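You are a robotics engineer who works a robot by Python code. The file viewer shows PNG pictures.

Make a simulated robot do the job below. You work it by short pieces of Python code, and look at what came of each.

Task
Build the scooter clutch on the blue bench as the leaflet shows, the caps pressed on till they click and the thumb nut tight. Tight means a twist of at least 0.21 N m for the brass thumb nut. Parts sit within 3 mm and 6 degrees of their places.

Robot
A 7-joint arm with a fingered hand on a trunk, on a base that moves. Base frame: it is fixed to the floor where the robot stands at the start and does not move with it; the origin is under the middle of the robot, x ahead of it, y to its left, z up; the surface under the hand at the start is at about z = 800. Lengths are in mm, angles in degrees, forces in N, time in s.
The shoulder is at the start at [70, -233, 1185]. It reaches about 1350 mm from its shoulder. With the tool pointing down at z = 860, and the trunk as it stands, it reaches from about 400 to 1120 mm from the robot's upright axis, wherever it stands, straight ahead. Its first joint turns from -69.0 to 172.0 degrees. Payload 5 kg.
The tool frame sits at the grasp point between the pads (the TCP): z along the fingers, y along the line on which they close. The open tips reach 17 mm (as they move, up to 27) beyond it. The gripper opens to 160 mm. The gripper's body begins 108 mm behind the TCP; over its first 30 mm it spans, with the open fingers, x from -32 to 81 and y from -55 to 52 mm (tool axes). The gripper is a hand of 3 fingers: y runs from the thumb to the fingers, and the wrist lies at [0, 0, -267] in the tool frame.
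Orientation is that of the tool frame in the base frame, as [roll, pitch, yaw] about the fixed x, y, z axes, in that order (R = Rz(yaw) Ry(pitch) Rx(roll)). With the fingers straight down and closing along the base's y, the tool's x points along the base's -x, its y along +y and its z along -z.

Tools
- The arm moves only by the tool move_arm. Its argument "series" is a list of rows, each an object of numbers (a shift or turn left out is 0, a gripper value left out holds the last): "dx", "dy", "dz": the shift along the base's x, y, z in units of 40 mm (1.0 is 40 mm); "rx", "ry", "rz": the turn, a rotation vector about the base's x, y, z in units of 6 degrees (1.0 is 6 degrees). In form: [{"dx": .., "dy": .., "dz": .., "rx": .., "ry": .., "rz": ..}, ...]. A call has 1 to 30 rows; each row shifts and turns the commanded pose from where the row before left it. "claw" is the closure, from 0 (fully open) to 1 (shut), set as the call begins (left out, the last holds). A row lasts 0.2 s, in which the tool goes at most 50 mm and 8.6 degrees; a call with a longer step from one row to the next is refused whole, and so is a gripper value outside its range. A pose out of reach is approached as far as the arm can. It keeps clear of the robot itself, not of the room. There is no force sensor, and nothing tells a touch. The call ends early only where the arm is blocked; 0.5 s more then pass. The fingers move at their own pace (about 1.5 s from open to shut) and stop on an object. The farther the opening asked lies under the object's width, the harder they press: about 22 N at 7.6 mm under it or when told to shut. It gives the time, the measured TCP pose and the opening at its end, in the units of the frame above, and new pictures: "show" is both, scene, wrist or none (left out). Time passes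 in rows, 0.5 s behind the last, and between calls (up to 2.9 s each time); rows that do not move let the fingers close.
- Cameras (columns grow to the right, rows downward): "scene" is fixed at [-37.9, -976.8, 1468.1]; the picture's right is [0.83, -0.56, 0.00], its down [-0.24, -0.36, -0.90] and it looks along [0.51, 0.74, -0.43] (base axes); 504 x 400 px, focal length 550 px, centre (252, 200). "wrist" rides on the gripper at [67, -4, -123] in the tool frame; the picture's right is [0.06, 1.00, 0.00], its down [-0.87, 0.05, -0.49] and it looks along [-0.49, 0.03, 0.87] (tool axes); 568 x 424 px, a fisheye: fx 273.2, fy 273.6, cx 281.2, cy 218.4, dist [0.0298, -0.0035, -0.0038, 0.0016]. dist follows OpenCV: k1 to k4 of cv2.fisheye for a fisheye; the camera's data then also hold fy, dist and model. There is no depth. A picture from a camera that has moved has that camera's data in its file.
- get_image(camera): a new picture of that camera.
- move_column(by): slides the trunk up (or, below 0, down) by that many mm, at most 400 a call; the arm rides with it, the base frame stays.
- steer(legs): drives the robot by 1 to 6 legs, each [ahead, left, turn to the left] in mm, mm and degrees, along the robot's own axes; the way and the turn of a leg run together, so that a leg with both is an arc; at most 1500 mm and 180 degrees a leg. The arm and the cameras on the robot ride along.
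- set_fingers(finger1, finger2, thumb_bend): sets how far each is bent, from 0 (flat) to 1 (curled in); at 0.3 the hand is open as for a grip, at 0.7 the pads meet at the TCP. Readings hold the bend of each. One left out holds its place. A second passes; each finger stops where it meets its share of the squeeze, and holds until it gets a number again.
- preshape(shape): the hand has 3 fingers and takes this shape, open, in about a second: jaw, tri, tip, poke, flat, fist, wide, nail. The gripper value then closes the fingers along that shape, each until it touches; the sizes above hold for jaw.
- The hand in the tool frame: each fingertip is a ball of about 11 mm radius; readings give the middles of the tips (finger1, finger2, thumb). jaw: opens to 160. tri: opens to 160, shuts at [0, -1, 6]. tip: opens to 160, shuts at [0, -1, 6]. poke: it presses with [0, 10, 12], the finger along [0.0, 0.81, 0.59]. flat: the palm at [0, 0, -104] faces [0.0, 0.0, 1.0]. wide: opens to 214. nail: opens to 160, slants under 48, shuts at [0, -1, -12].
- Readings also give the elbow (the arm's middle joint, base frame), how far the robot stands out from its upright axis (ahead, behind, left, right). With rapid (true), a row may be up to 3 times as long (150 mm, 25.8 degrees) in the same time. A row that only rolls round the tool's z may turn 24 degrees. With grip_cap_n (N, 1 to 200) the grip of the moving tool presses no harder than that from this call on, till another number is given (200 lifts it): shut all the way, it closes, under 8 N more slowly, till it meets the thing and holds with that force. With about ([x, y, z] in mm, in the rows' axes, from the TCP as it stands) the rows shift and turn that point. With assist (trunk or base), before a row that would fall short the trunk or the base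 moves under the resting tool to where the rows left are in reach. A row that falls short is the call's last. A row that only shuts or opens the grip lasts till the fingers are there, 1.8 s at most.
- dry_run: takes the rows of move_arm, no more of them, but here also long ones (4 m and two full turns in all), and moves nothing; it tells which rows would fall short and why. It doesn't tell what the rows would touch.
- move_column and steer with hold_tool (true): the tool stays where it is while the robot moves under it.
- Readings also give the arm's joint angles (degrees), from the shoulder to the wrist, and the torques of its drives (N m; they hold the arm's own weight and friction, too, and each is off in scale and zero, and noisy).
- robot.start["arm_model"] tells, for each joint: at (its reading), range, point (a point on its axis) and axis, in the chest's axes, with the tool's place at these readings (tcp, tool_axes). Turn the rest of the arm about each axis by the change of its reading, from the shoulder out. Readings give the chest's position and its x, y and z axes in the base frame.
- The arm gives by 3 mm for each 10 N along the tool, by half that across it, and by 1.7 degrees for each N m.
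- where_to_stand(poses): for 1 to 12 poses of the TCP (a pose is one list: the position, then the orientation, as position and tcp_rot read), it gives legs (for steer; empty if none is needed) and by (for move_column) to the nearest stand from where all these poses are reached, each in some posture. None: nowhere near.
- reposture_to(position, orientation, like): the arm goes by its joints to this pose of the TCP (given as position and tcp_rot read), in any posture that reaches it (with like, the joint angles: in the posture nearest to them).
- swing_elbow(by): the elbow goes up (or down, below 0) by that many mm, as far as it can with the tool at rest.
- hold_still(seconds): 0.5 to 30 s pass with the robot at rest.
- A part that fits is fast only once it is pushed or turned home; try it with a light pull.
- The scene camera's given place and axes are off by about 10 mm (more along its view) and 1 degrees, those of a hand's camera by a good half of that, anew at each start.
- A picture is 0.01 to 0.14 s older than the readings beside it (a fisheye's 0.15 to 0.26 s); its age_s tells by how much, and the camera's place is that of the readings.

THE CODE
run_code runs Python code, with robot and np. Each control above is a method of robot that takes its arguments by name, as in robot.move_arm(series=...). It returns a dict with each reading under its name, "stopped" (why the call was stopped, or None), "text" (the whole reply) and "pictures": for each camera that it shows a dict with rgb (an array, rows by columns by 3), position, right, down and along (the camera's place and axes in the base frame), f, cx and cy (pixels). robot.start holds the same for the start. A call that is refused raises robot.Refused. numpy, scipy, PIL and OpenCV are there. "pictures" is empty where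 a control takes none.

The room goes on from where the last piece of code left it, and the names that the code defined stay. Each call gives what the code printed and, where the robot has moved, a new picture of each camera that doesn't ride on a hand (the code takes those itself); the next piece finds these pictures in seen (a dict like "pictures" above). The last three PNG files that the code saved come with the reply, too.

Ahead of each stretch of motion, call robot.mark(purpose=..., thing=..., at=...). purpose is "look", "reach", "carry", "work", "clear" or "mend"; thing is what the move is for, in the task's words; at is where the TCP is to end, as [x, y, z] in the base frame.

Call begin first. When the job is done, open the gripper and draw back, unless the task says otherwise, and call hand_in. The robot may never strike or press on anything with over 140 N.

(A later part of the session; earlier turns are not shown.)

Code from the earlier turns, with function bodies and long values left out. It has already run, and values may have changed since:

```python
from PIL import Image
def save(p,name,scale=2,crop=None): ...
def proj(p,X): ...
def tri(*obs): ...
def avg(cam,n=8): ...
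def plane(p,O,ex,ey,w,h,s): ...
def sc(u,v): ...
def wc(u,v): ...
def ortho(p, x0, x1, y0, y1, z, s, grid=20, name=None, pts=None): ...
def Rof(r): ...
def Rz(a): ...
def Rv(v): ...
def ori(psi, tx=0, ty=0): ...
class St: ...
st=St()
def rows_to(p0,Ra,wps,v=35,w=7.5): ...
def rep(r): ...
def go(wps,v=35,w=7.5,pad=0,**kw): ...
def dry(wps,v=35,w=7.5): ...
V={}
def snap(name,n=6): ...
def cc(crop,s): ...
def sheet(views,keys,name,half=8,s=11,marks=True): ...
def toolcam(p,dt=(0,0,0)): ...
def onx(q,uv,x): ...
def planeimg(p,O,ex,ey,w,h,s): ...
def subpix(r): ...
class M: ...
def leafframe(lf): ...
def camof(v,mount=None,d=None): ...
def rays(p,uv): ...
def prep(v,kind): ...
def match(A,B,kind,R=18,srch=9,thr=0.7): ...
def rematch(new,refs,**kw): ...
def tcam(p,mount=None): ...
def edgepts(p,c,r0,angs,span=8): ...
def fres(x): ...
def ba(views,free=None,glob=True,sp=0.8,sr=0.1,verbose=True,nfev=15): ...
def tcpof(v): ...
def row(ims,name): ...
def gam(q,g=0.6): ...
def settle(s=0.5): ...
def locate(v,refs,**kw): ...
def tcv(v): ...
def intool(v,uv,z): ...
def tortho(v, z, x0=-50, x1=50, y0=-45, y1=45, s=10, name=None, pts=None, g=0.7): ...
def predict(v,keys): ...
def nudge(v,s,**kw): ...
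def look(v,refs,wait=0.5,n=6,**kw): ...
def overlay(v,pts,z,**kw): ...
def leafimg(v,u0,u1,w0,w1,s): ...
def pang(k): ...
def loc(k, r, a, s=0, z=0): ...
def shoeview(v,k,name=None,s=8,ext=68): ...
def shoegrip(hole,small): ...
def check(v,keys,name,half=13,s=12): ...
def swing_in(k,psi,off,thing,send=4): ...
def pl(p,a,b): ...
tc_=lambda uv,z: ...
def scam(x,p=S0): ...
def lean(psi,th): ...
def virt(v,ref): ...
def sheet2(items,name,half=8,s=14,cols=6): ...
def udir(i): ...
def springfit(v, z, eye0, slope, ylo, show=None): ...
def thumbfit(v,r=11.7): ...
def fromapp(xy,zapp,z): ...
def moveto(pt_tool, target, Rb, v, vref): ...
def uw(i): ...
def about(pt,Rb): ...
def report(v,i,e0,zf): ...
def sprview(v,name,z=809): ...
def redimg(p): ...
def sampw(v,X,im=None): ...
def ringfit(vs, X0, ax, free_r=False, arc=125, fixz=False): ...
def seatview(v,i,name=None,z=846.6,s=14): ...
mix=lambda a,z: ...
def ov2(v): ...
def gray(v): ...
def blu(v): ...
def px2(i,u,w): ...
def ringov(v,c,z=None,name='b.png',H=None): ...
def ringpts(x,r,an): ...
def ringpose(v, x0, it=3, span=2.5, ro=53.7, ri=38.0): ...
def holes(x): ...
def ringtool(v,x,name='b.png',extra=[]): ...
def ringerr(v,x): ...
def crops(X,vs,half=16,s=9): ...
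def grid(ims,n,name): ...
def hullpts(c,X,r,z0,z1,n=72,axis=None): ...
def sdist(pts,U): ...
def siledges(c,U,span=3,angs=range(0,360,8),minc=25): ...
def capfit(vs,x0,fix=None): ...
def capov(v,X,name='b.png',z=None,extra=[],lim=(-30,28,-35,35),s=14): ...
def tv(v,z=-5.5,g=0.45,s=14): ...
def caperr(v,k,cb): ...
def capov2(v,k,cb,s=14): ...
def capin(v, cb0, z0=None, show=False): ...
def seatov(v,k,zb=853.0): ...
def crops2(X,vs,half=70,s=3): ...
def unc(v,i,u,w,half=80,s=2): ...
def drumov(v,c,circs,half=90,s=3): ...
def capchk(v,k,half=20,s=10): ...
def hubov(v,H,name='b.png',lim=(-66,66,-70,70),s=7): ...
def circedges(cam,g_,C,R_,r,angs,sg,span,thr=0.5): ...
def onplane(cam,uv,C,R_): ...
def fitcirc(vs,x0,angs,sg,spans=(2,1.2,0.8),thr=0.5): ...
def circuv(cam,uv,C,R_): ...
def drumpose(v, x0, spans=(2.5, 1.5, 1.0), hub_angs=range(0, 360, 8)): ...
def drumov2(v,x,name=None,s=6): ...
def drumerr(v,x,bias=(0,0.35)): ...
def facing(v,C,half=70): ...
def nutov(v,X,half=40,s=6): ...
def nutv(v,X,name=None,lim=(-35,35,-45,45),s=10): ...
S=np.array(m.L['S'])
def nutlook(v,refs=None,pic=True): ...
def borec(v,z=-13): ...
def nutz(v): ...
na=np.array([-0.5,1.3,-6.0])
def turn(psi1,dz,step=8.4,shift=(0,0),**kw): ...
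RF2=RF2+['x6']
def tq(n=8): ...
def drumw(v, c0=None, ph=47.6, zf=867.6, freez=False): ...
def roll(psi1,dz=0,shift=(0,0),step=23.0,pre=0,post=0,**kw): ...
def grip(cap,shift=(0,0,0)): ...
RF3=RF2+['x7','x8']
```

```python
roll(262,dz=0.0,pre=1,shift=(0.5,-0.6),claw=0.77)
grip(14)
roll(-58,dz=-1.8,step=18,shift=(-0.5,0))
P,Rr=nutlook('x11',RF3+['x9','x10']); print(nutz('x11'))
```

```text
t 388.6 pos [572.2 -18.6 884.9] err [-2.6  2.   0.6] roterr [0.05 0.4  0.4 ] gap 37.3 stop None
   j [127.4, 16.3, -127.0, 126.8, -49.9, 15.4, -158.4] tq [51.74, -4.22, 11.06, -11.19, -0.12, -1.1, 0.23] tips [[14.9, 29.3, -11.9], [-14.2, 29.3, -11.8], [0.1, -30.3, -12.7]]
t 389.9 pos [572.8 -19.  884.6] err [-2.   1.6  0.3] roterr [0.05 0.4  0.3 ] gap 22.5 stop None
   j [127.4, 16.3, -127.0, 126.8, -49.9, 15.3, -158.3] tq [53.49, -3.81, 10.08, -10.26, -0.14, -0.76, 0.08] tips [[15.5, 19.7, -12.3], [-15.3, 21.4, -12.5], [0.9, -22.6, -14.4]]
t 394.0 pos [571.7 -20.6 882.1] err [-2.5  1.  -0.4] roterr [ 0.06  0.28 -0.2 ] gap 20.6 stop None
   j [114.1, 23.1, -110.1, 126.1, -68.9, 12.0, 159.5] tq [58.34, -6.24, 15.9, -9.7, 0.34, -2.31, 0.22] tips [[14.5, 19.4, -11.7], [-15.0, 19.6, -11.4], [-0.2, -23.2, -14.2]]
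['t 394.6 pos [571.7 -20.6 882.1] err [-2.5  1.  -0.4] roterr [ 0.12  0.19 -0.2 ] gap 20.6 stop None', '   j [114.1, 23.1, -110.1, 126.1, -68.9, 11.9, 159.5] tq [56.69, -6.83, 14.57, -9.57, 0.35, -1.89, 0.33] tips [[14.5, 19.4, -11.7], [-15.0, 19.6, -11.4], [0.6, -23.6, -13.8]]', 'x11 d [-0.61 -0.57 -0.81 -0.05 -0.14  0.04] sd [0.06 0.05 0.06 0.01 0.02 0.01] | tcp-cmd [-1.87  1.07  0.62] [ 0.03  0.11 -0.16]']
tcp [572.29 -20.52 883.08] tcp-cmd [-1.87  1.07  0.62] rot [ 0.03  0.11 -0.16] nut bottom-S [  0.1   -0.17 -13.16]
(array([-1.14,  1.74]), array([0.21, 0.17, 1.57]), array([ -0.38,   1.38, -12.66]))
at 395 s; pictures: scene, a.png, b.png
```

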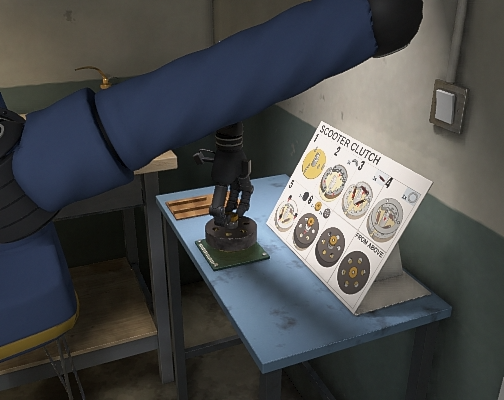

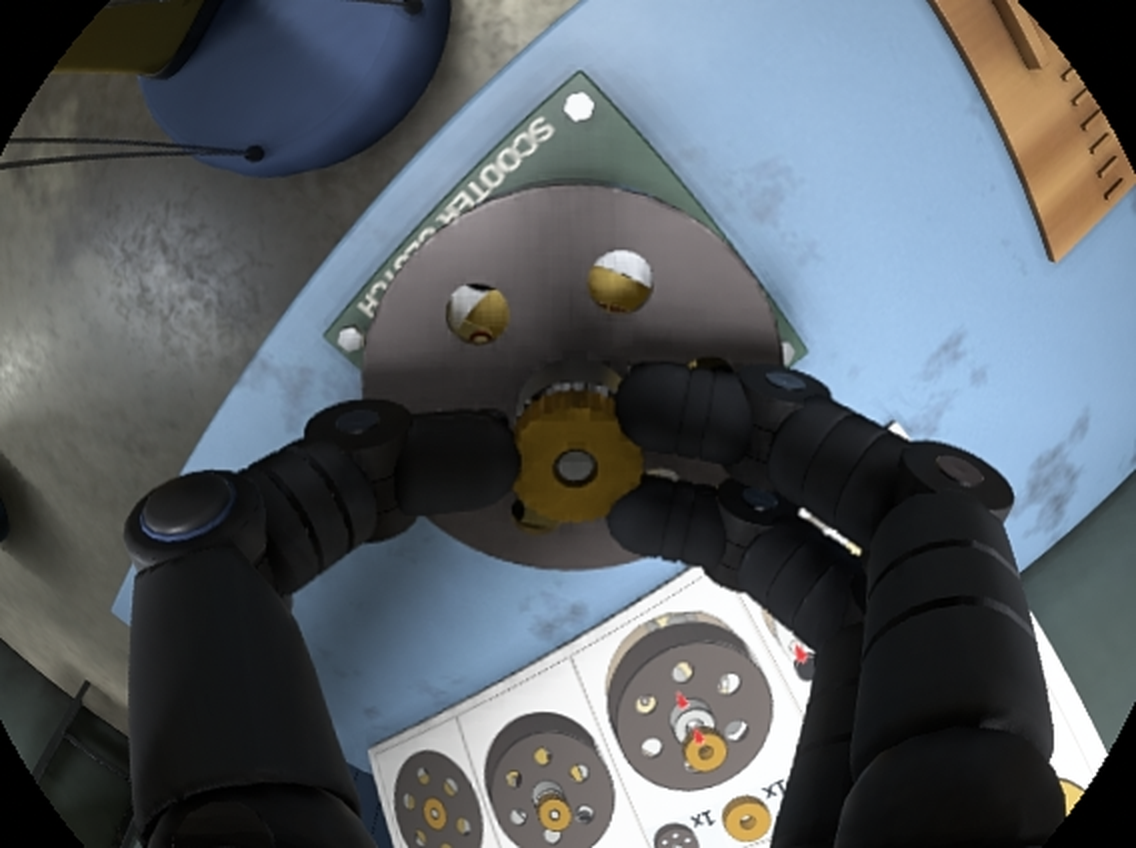

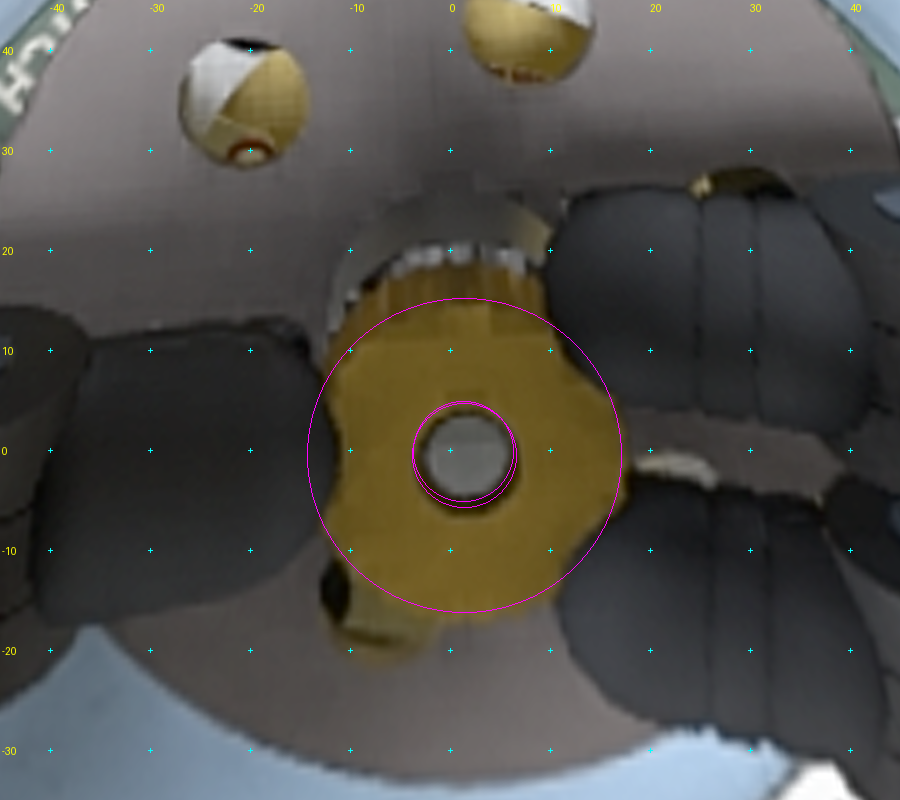

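```python
roll(262,dz=0.6,pre=1,shift=(0.7,0.1),claw=0.77)
grip(16)
def j7(n=4):
    T=[st.last['joint torques'][6]]
    for i in range(n): T.append(robot.hold_still(seconds=0.5)['joint torques'][6])
    return float(np.mean(T)),T
r=roll(162,dz=-0.6,step=17)
for k in range(8):
    t=r['joint torques'][6]
    if t>0.45:
        mt,T=j7(3); print('psi',st.psi,'j7',round(mt,2),T)
        if mt>0.42: break
    r=roll(st.psi-25,dz=-0.1,step=12.5)
P,Rr=nutlook('x12',RF3+['x9','x10']); print(nutz('x12'))
```

```text
t 399.2 pos [574.  -19.5 883.2] err [-1.   1.   0.1] roterr [-0.03  0.51  0.4 ] gap 35.2 stop None
   j [127.7, 16.0, -127.5, 126.5, -49.4, 15.6, -158.5] tq [53.35, -4.86, 10.06, -9.32, -0.17, -0.86, 0.59] tips [[14.7, 29.6, -12.0], [-14.0, 28.4, -12.6], [-0.3, -30.3, -13.1]]
t 400.7 pos [573.6 -20.  882.9] err [-1.4  0.5 -0.2] roterr [-0.03  0.51  0.3 ] gap 21.1 stop None
   j [127.6, 16.1, -127.4, 126.6, -49.4, 15.6, -158.3] tq [52.89, -5.35, 11.09, -9.6, 0.03, -0.46, 0.26] tips [[15.1, 18.0, -12.1], [-15.1, 19.3, -12.9], [0.1, -25.4, -13.8]]
t 402.3 pos [574.4 -19.2 884. ] err [-2.7  0.9  1.5] roterr [ 0.41 -0.03 -0.1 ] gap 19.6 stop None
   j [122.9, 19.2, -121.6, 126.4, -56.3, 13.7, -59.3] tq [55.41, -8.8, 16.38, -11.66, 1.4, -2.02, 0.4] tips [[15.1, 18.0, -12.1], [-15.1, 19.3, -12.9], [0.4, -23.2, -13.8]]
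t 403.1 pos [574.4 -19.6 883.8] err [-3.1  1.   1.4] roterr [ 0.56  0.16 -0.1 ] gap 19.6 stop None
   j [121.8, 20.1, -120.2, 126.4, -57.9, 13.5, -34.5] tq [54.98, -8.27, 15.29, -11.45, 1.2, -2.28, 0.33] tips [[15.1, 18.0, -12.1], [-15.1, 19.3, -12.9], [0.4, -23.2, -13.8]]
t 403.9 pos [574.8 -19.7 884.2] err [-2.8  1.5  1.9] roterr [ 0.43 -0.26  0.1 ] gap 19.6 stop None
   j [120.7, 20.6, -118.8, 126.5, -59.5, 12.9, -9.8] tq [55.02, -8.02, 15.75, -12.51, 1.39, -2.17, 0.25] tips [[15.1, 18.0, -12.1], [-15.1, 19.3, -12.9], [0.4, -23.2, -13.8]]
t 404.8 pos [574.6 -20.2 884. ] err [-2.9  1.6  1.8] roterr [ 0.09 -0.2   0.2 ] gap 19.8 stop None
   j [119.7, 20.9, -117.5, 126.4, -61.3, 12.6, 14.9] tq [56.26, -6.94, 15.1, -12.59, 0.74, -2.64, 0.46] tips [[15.1, 18.0, -12.1], [-15.1, 19.3, -12.9], [0.4, -23.2, -13.8]]
psi 87 j7 0.36 [0.46, 0.33, 0.29, 0.36]
t 407.1 pos [574.3 -20.8 882. ] err [-2.8  1.5 -0.1] roterr [ 0.18 -0.09 -0.2 ] gap 19.4 stop None
   j [118.5, 21.5, -116.1, 126.4, -62.7, 12.4, 39.9] tq [57.79, -7.64, 16.72, -11.73, 0.79, -2.43, 0.32] tips [[15.1, 18.0, -12.1], [-15.1, 19.3, -12.9], [0.4, -23.2, -13.8]]
t 407.9 pos [573.8 -21.1 881.9] err [-2.8  1.5 -0.1] roterr [ 0.04 -0.22  0.3 ] gap 19.4 stop None
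   j [117.4, 21.9, -114.7, 126.4, -64.3, 12.1, 64.5] tq [56.83, -7.24, 15.17, -12.13, 0.31, -3.12, 0.37] tips [[15.3, 17.5, -12.6], [-14.9, 19.9, -12.3], [0.4, -23.2, -13.8]]
t 408.9 pos [570.6 -20.5 880.8] err [-5.4  2.1 -1.1] roterr [-0.12  0.08  0.7 ] gap 19.1 stop None
   j [116.2, 22.1, -113.6, 126.3, -65.7, 11.9, 89.0] tq [60.39, -3.3, 14.99, -17.8, -0.16, -6.22, 0.69] tips [[15.0, 15.1, -12.6], [-14.6, 19.7, -12.5], [0.4, -23.2, -13.8]]
psi 12 j7 0.53 [0.69, 0.35, 0.58, 0.48]
['t 410.9 pos [570.6 -20.5 880.8] err [-5.4  2.1 -1.1] roterr [-0.1  -0.02  0.8 ] gap 19.0 stop None', '   j [116.2, 22.1, -113.6, 126.3, -65.6, 11.9, 89.0] tq [61.4, -3.75, 14.04, -18.66, -0.3, -6.11, 0.53] tips [[15.0, 15.1, -12.6], [-14.6, 19.7, -12.5], [0.4, -23.2, -13.8]]', 'x12 d [ 0.06 -1.67 -0.39  0.02 -0.01 -0.02] sd [0.08 0.05 0.08 0.01 0.02 0.01] | tcp-cmd [-4.37  0.96 -0.5 ] [-0.05  0.02  0.79]']
tcp [571.63 -21.64 881.36] tcp-cmd [-4.37  0.96 -0.5 ] rot [-0.05  0.02  0.79] nut bottom-S [ -1.79  -0.02 -14.88]
(array([-2.64,  1.3 ]), array([-0.08,  0.24, -0.88]), array([ -2.34,   1.02, -14.38]))
at 411 s; pictures: scene, a.png, b.png
```

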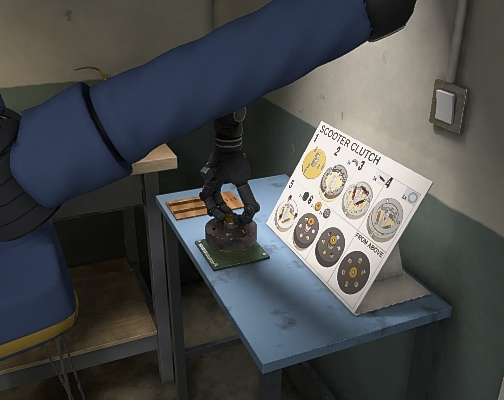

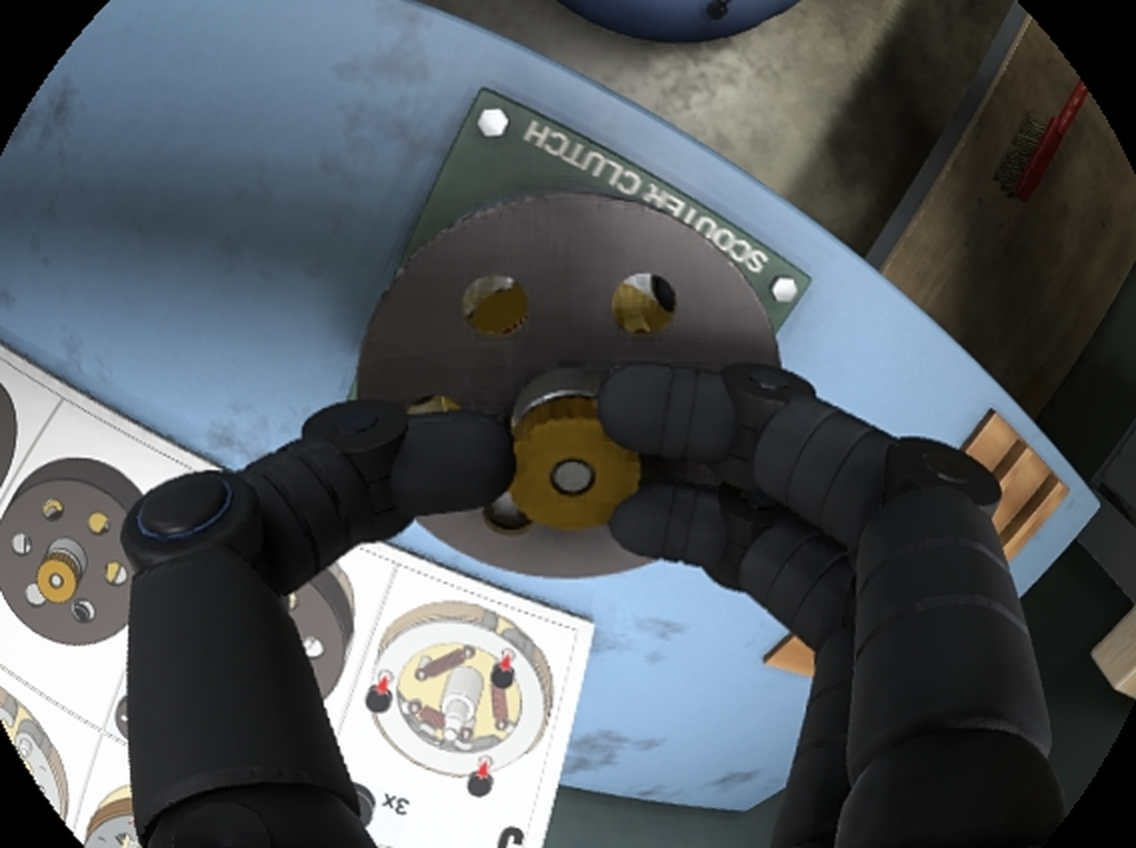

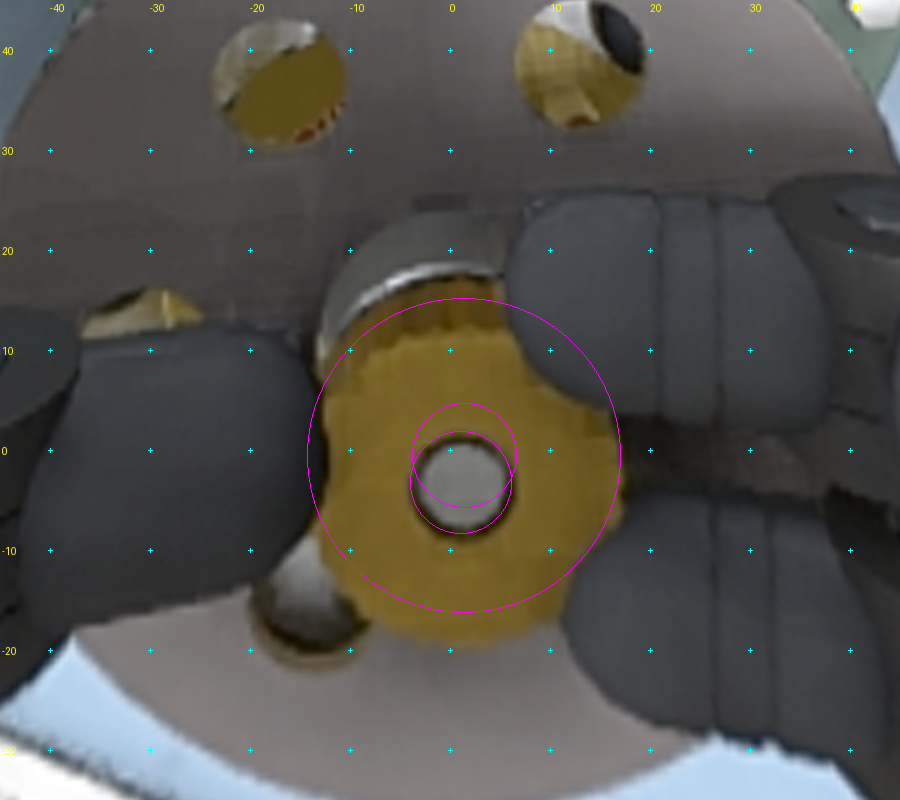

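```python
T=tq(12); print(T[:,6])
drumw('x12',freez=True); drumw('x11',freez=True)
print(robot.start['arm_model'] if False else '')
```

```text
tq mean [ 60.52  -3.43  14.31 -17.95  -0.28  -6.01   0.53] sd [1.23 0.81 0.6  0.3  0.11 0.17 0.12]
[0.71 0.53 0.41 0.38 0.51 0.39 0.69 0.58 0.49 0.7  0.54 0.41]
x12 drum centre-S [0.27 0.12] phase 46.56 z 867.15 [24, 27, 24] 0.12
x11 drum centre-S [0.79 0.45] phase 47.65 z 867.14 [29, 26, 22] 0.21
at 417 s; pictures: scene
```

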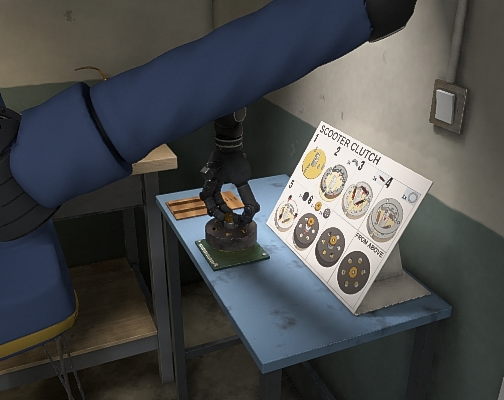

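```python
r=roll(0,dz=0,step=4,pre=1,claw=1,grip_cap_n=24)
T=tq(8); print(T[:,6])
P,Rr=nutlook('x13',RF3+['x9','x12']); print(nutz('x13')); drumw('x13',freez=True)
```

```text
t 418.2 pos [568.2 -19.7 882.2] err [-7.5  2.8  0.3] roterr [ 0.1 -0.1  0.9] gap 17.0 stop None
   j [116.1, 22.5, -113.0, 126.6, -66.0, 11.9, 100.9] tq [59.2, -3.97, 12.26, -15.39, -0.93, -5.0, 0.44] tips [[15.4, 14.2, -12.0], [-15.1, 21.4, -12.3], [0.4, -23.2, -13.8]]
tq mean [ 59.38  -4.16  12.71 -15.96  -0.77  -5.     0.61] sd [0.58 0.81 0.58 0.55 0.08 0.11 0.12]
[0.76 0.58 0.61 0.45 0.62 0.82 0.51 0.51]
['t 422.8 pos [568.2 -19.7 882.1] err [-7.5  2.8  0.2] roterr [ 0.1 -0.1  0.8] gap 17.2 stop None', '   j [116.1, 22.4, -113.0, 126.6, -66.0, 11.9, 101.0] tq [58.07, -3.49, 12.62, -15.94, -0.85, -4.96, 0.59] tips [[15.4, 14.2, -12.0], [-15.1, 21.4, -12.3], [0.4, -23.2, -13.8]]', 'x13 d [-0.37  0.1   0.41  0.    0.02  0.09] sd [0.07 0.04 0.07 0.01 0.02 0.01] | tcp-cmd [-5.41  1.19 -0.43] [ 0.13 -0.09  0.84]']
tcp [570.32 -21.33 881.43] tcp-cmd [-5.41  1.19 -0.43] rot [ 0.13 -0.09  0.84] nut bottom-S [ -2.8   0.2 -14.8]
(array([-1.31,  1.16]), array([-0.02,  0.19, -4.52]), array([ -3.42,   1.2 , -14.3 ]))
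x13 drum centre-S [0.31 0.25] phase 46.42 z 867.02 [29, 23, 24] 0.21
at 423 s; pictures: scene, a.png, b.png
```

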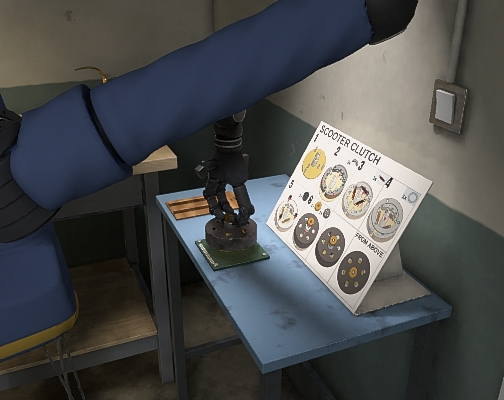

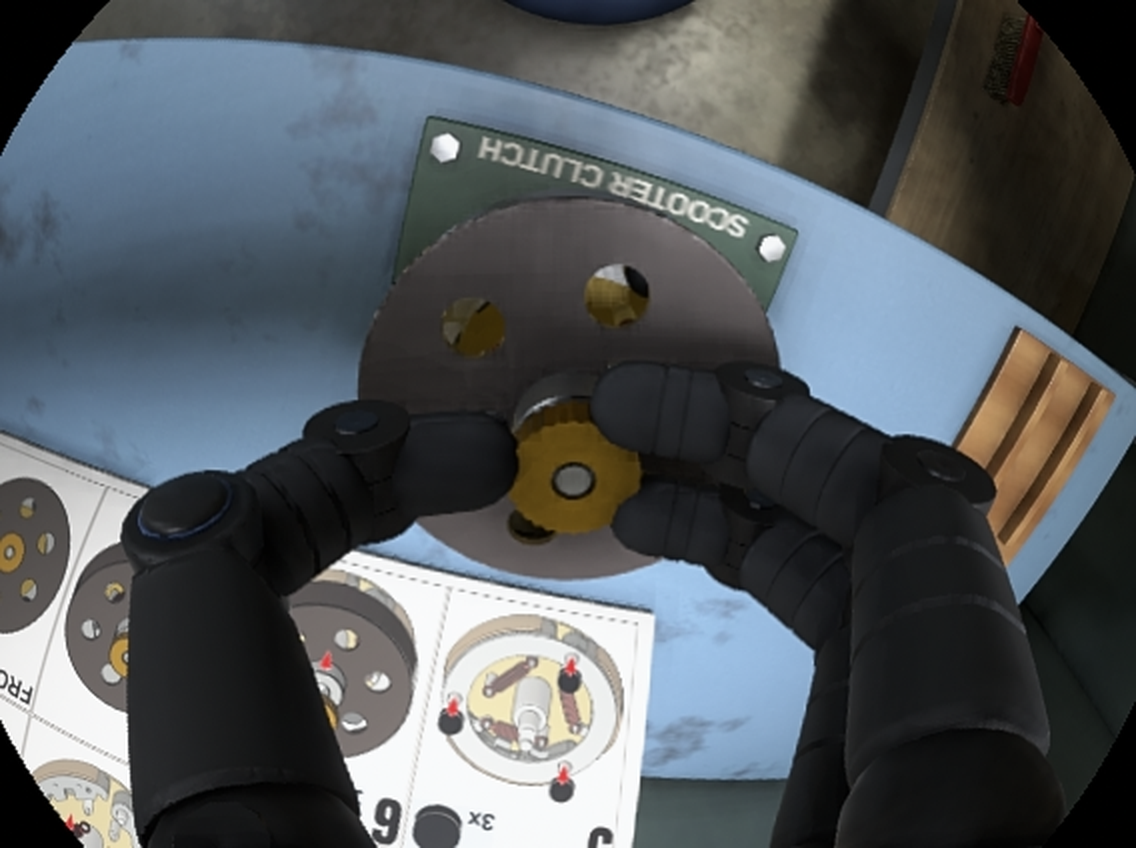

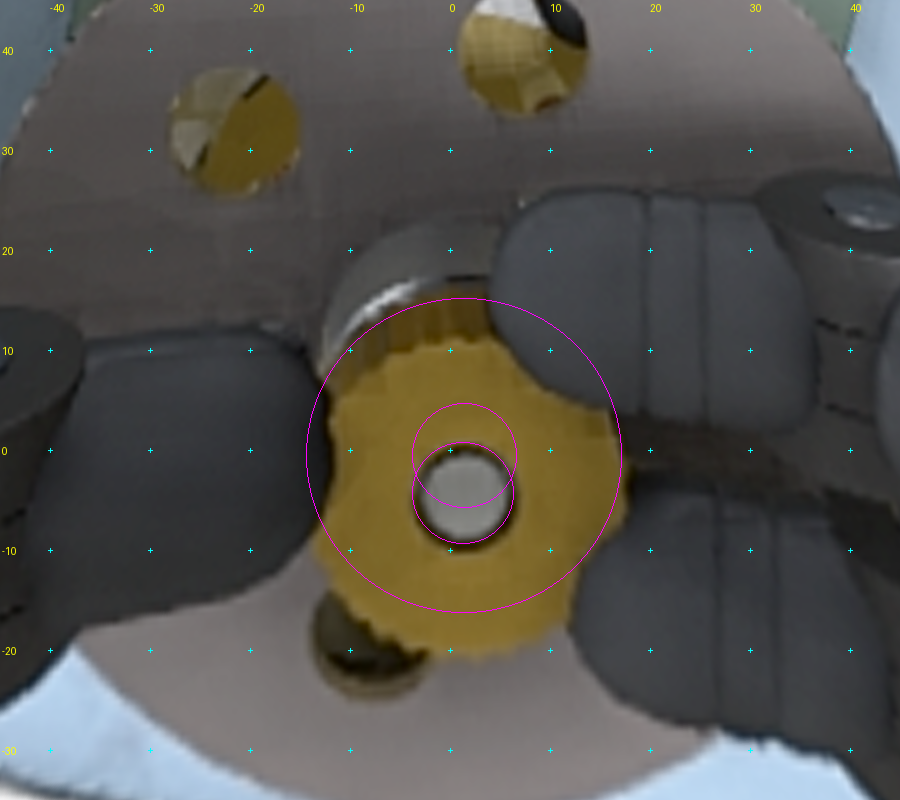

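```python
from scipy.ndimage import map_coordinates
def knurl(v,z=895.9):
    q=camof(v); rgb=q['rgb'].astype(float); P,Rr=tcpof(v); ax=np.degrees(np.arctan2(Rr[1,0],Rr[0,0]))
    an=np.arange(0,360,0.5); rs=np.arange(12,19,0.1)
    X=np.stack([S[0]+rs[:,None]*np.cos(np.radians(an)),S[1]+rs[:,None]*np.sin(np.radians(an)),z+0*rs[:,None]*an],-1).reshape(-1,3)
    uv=proj(q,X); im=np.stack([map_coordinates(rgb[...,c],[uv[:,1],uv[:,0]],order=3).reshape(len(rs),len(an)) for c in range(3)],-1)
    return im
K=[knurl(v) for v in ['x11','x12','x13']]
a=np.concatenate(K,0); a=(np.clip(a/140,0,1)**0.7*255).astype(np.uint8)
Image.fromarray(a).resize((1440,a.shape[0]*3),Image.BICUBIC).save('a.png')
ims=[Image.fromarray(plane(gam(camof(v),0.6),[S[0]+25,S[1]+25,895.9],[0,-1,0],[-1,0,0],50,50,12)) for v in ['x12','x13']]
row(ims,'b.png')
for v in ['x12','x13']:
    P,Rr=tcpof(v); print(v,[(P+Rr@t-S).round(1) for t in V[v]['tips']])
```

```text
x12 [array([-20. ,   9.9,  -1.8]), array([ 7.8, 20.9, -1.9]), array([  2.7, -24.2,  -0.6])]
x13 [array([-19. ,  12.7,  -2.3]), array([11.4, 20.4, -1.9]), array([ -3.5, -24.4,  -0.6])]
at 423 s; pictures: a.png, b.png
```

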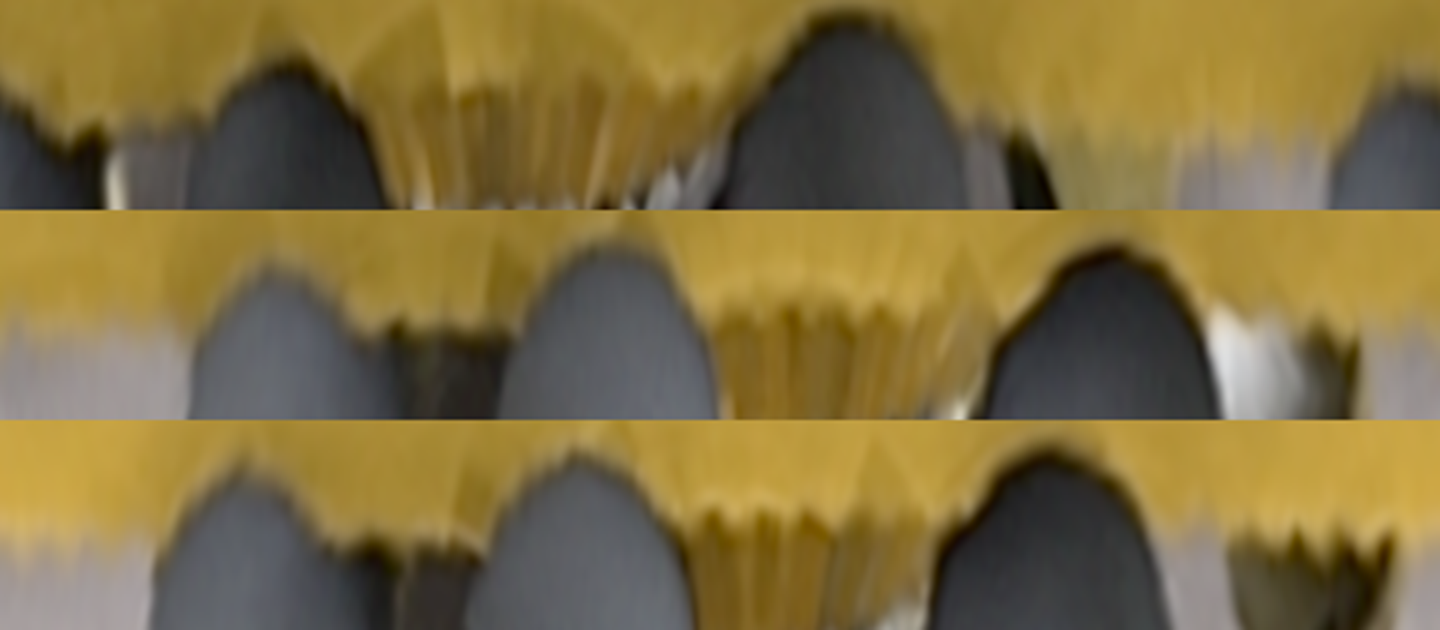

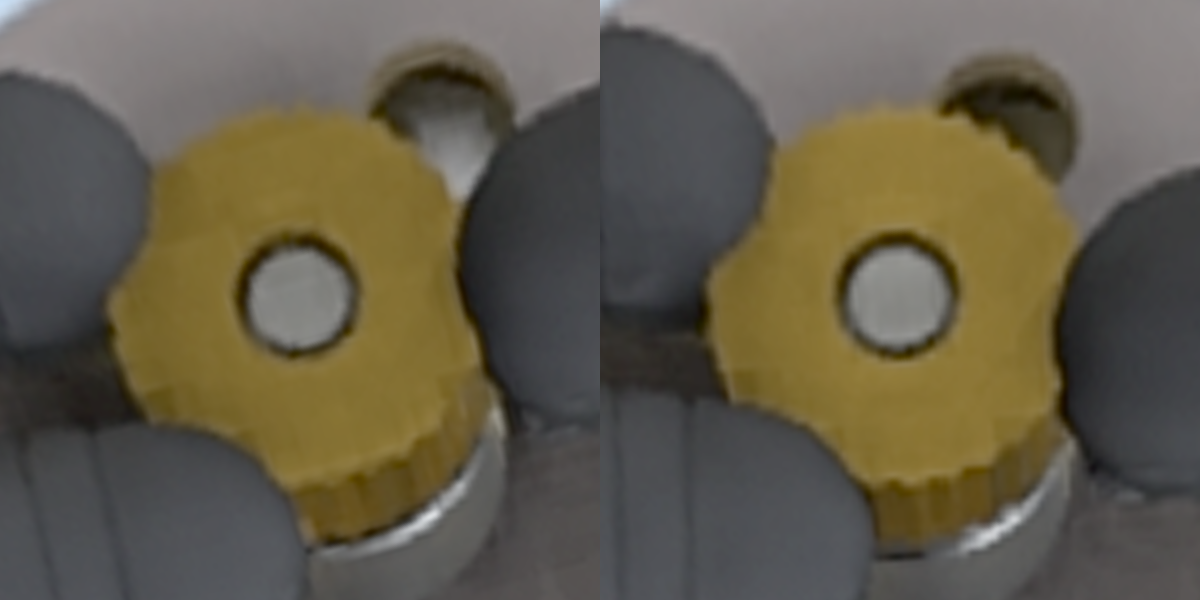

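```python
robot.mark(purpose='clear',thing='thumb nut',at=[545,-22,1030])
p1=st.p+[-2,0,0]
r=robot.move_arm(series=[{'dx':0.0},{'dx':-2/40,'dz':8/40},{'dz':20/40},{'dz':22/40}],claw=0.72,grip_cap_n=200)
st.p=st.p+[-2,0,50]; rep(r)
P,Rr=nutlook('y0',RF3+['x9','x12','x13'],pic=False); drumw('y0',freez=True)
T=tq(6)
save(V['y0'],'a.png',2)
Image.fromarray(plane(gam(camof('y0'),0.6),[S[0]+25,S[1]+25,895.9],[0,-1,0],[-1,0,0],60,50,12)).save('b.png')
```

```text
t 424.9 pos [573.  -20.3 934. ] err [-0.7  2.2  2.1] roterr [-0.  -0.   0.3] gap 46.6 stop None
   j [119.9, 23.4, -110.5, 126.3, -67.6, 17.1, 101.1] tq [54.5, -7.67, 14.25, -11.51, -0.22, -0.7, 0.25] tips [[15.2, 33.1, -11.3], [-14.7, 33.2, -10.7], [-0.4, -35.1, -12.8]]
['t 425.4 pos [572.8 -20.3 934.1] err [-0.9  2.2  2.2] roterr [-0.  -0.   0.3] gap 46.6 stop None', '   j [119.9, 23.3, -110.5, 126.3, -67.6, 17.2, 101.2] tq [54.36, -8.29, 14.22, -8.96, -0.04, -1.08, 0.16] tips [[15.2, 33.1, -11.3], [-14.7, 33.2, -10.7], [-0.4, -35.1, -12.8]]', 'y0 d [ 0.48  0.24  0.94 -0.06  0.04  0.09] sd [0.08 0.04 0.06 0.01 0.02 0.01] | tcp-cmd [-0.05  1.07  1.14] [0.02 0.04 0.32]']
tcp [573.68 -21.45 933.  ] tcp-cmd [-0.05  1.07  1.14] rot [0.02 0.04 0.32] nut bottom-S [ 0.57  0.07 36.77]
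y0 drum centre-S [0.34 0.22] phase 46.56 z 867.43 [26, 18, 23] 0.15
tq mean [54.55 -7.02 14.2  -9.57 -0.16 -0.82  0.27] sd [0.97 0.37 0.99 0.75 0.14 0.13 0.08]
at 428 s; pictures: scene, a.png, b.png
```

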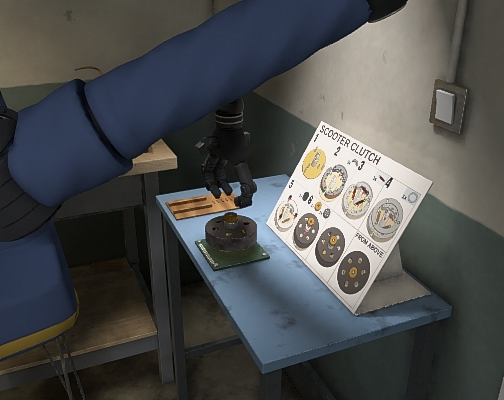

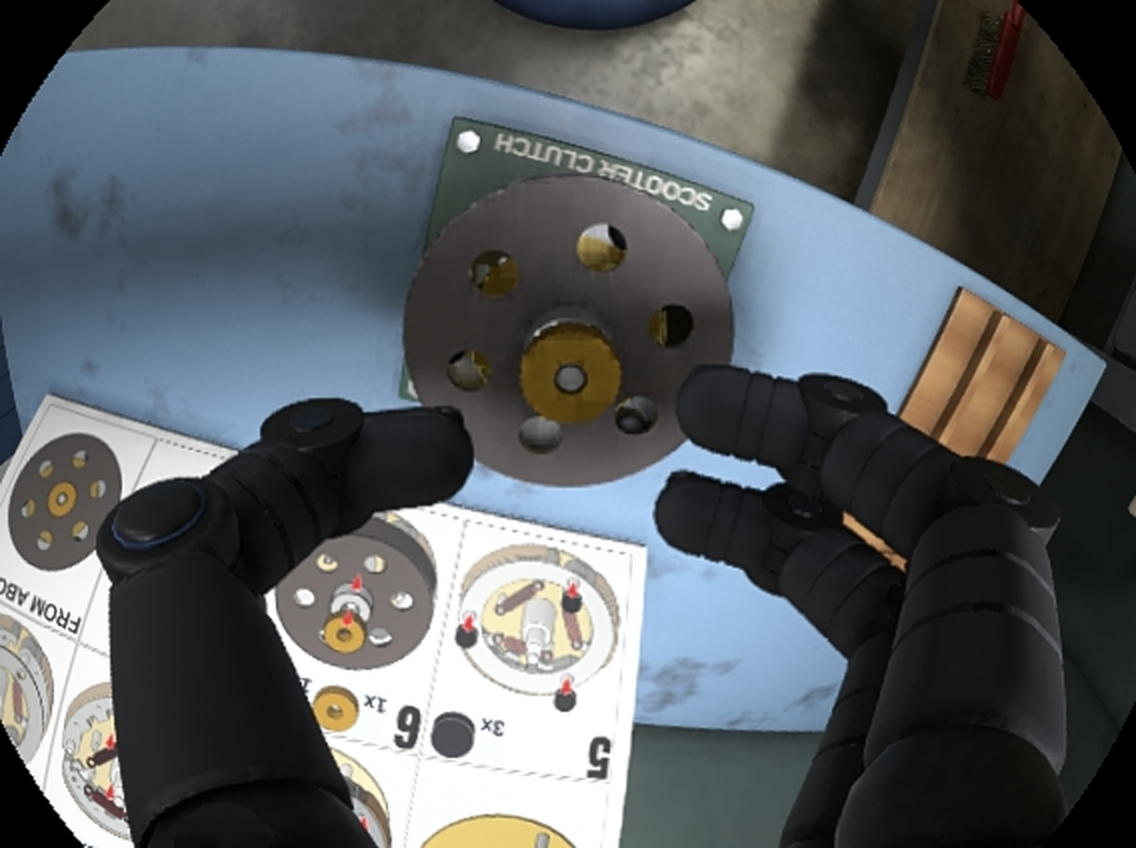

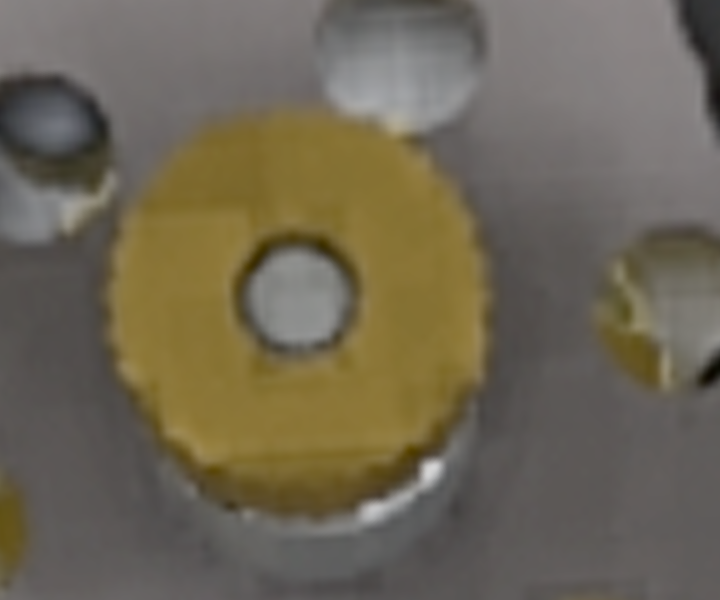

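```python
go([(np.array([540,-25,1040]),ori(0))],v=40,claw=0)
settle(0.8)
p=avg('wrist',6); save(p,'a.png',2)
s=avg('scene',8)
s0=robot.start['pictures'].get('scene') if 'pictures' in robot.start else None
ims=[Image.fromarray(np.clip(s['rgb'],0,255).astype(np.uint8)).resize((756,600),Image.LANCZOS)]
if s0 is not None: ims.insert(0,Image.fromarray(np.clip(s0['rgb'],0,255).astype(np.uint8)).resize((756,600),Image.LANCZOS))
row(ims,'b.png')
```

```text
t 430.0 pos [ 535.4  -22.1 1039.3] err [-4.6  2.9 -0.7] roterr [-0.1 -0.   0.3] gap 159.8 stop None
   j [128.2, 25.3, -104.3, 129.0, -70.1, 28.1, 103.9] tq [49.3, -6.63, 12.64, -11.76, -0.06, -0.68, 0.35] tips [[14.9, 89.5, 6.8], [-15.5, 91.4, 6.9], [-0.5, -92.2, 5.4]]
t 430.8 pos [ 535.3  -22.  1039.1] err [-4.7  3.  -0.9] roterr [-0.1 -0.   0.3] gap 159.8 stop None
   j [128.2, 25.3, -104.3, 129.0, -70.1, 28.1, 103.9] tq [48.64, -8.81, 11.87, -13.7, -0.27, -1.0, 0.16] tips [[14.9, 89.5, 6.8], [-15.5, 91.4, 6.9], [-0.5, -92.2, 5.4]]
at 431 s; pictures: scene, a.png, b.png
```

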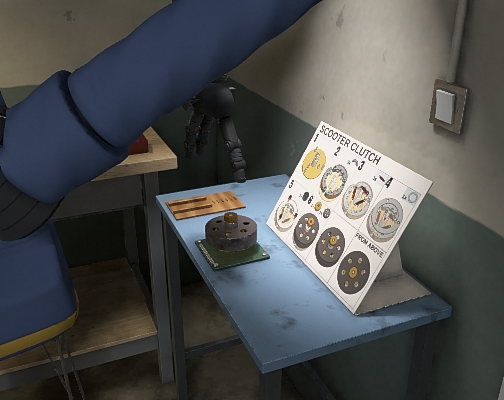

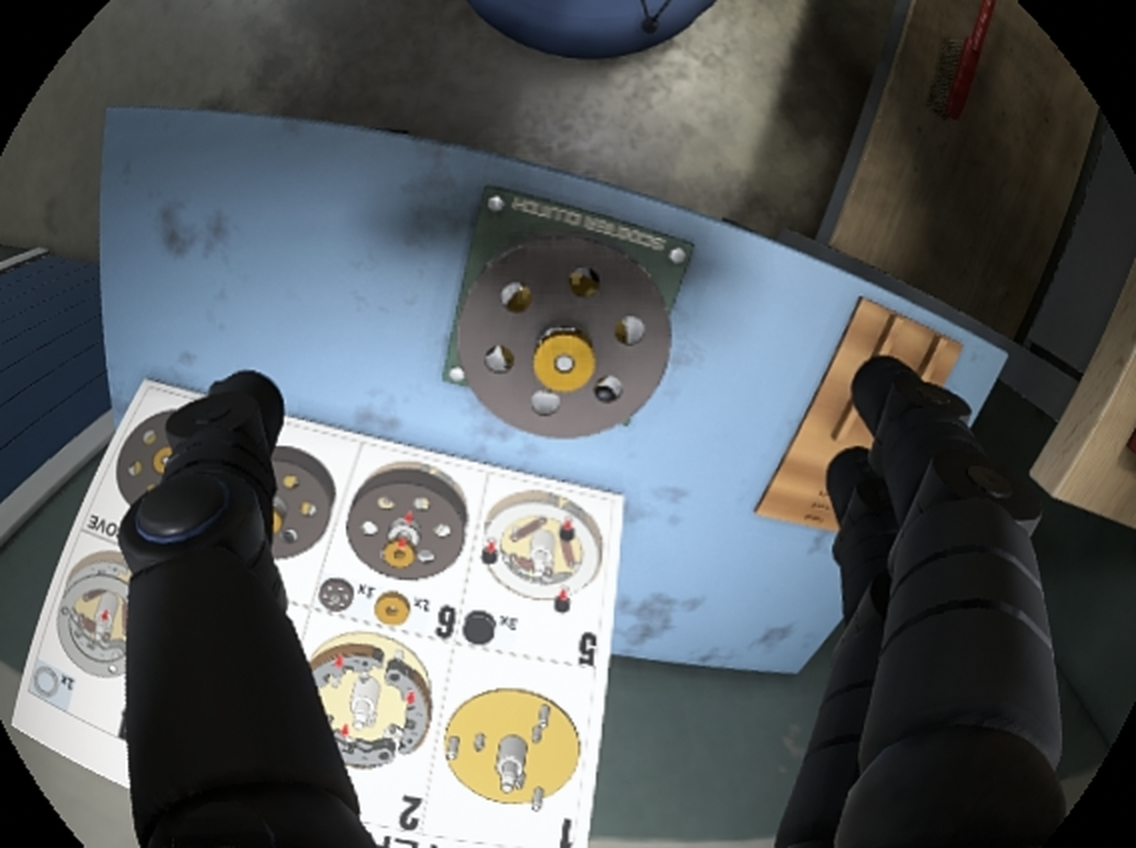

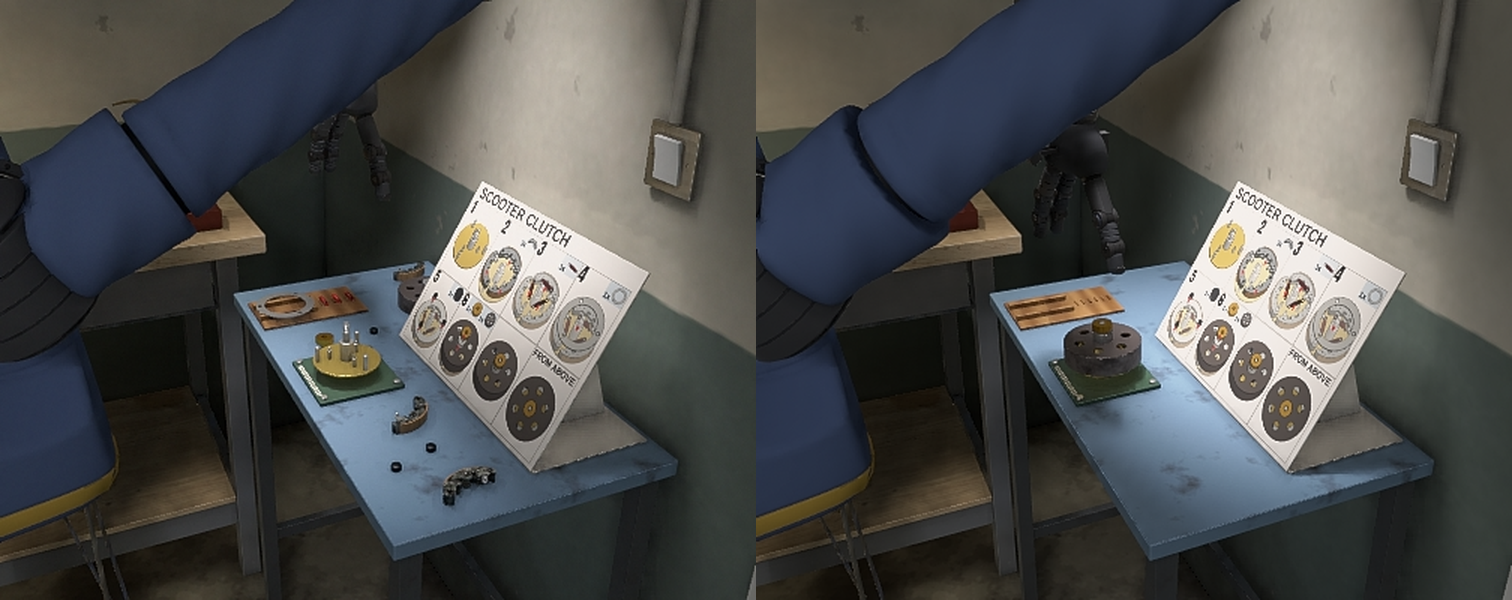

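Request:
hand_in()

```text
Handed in.
```

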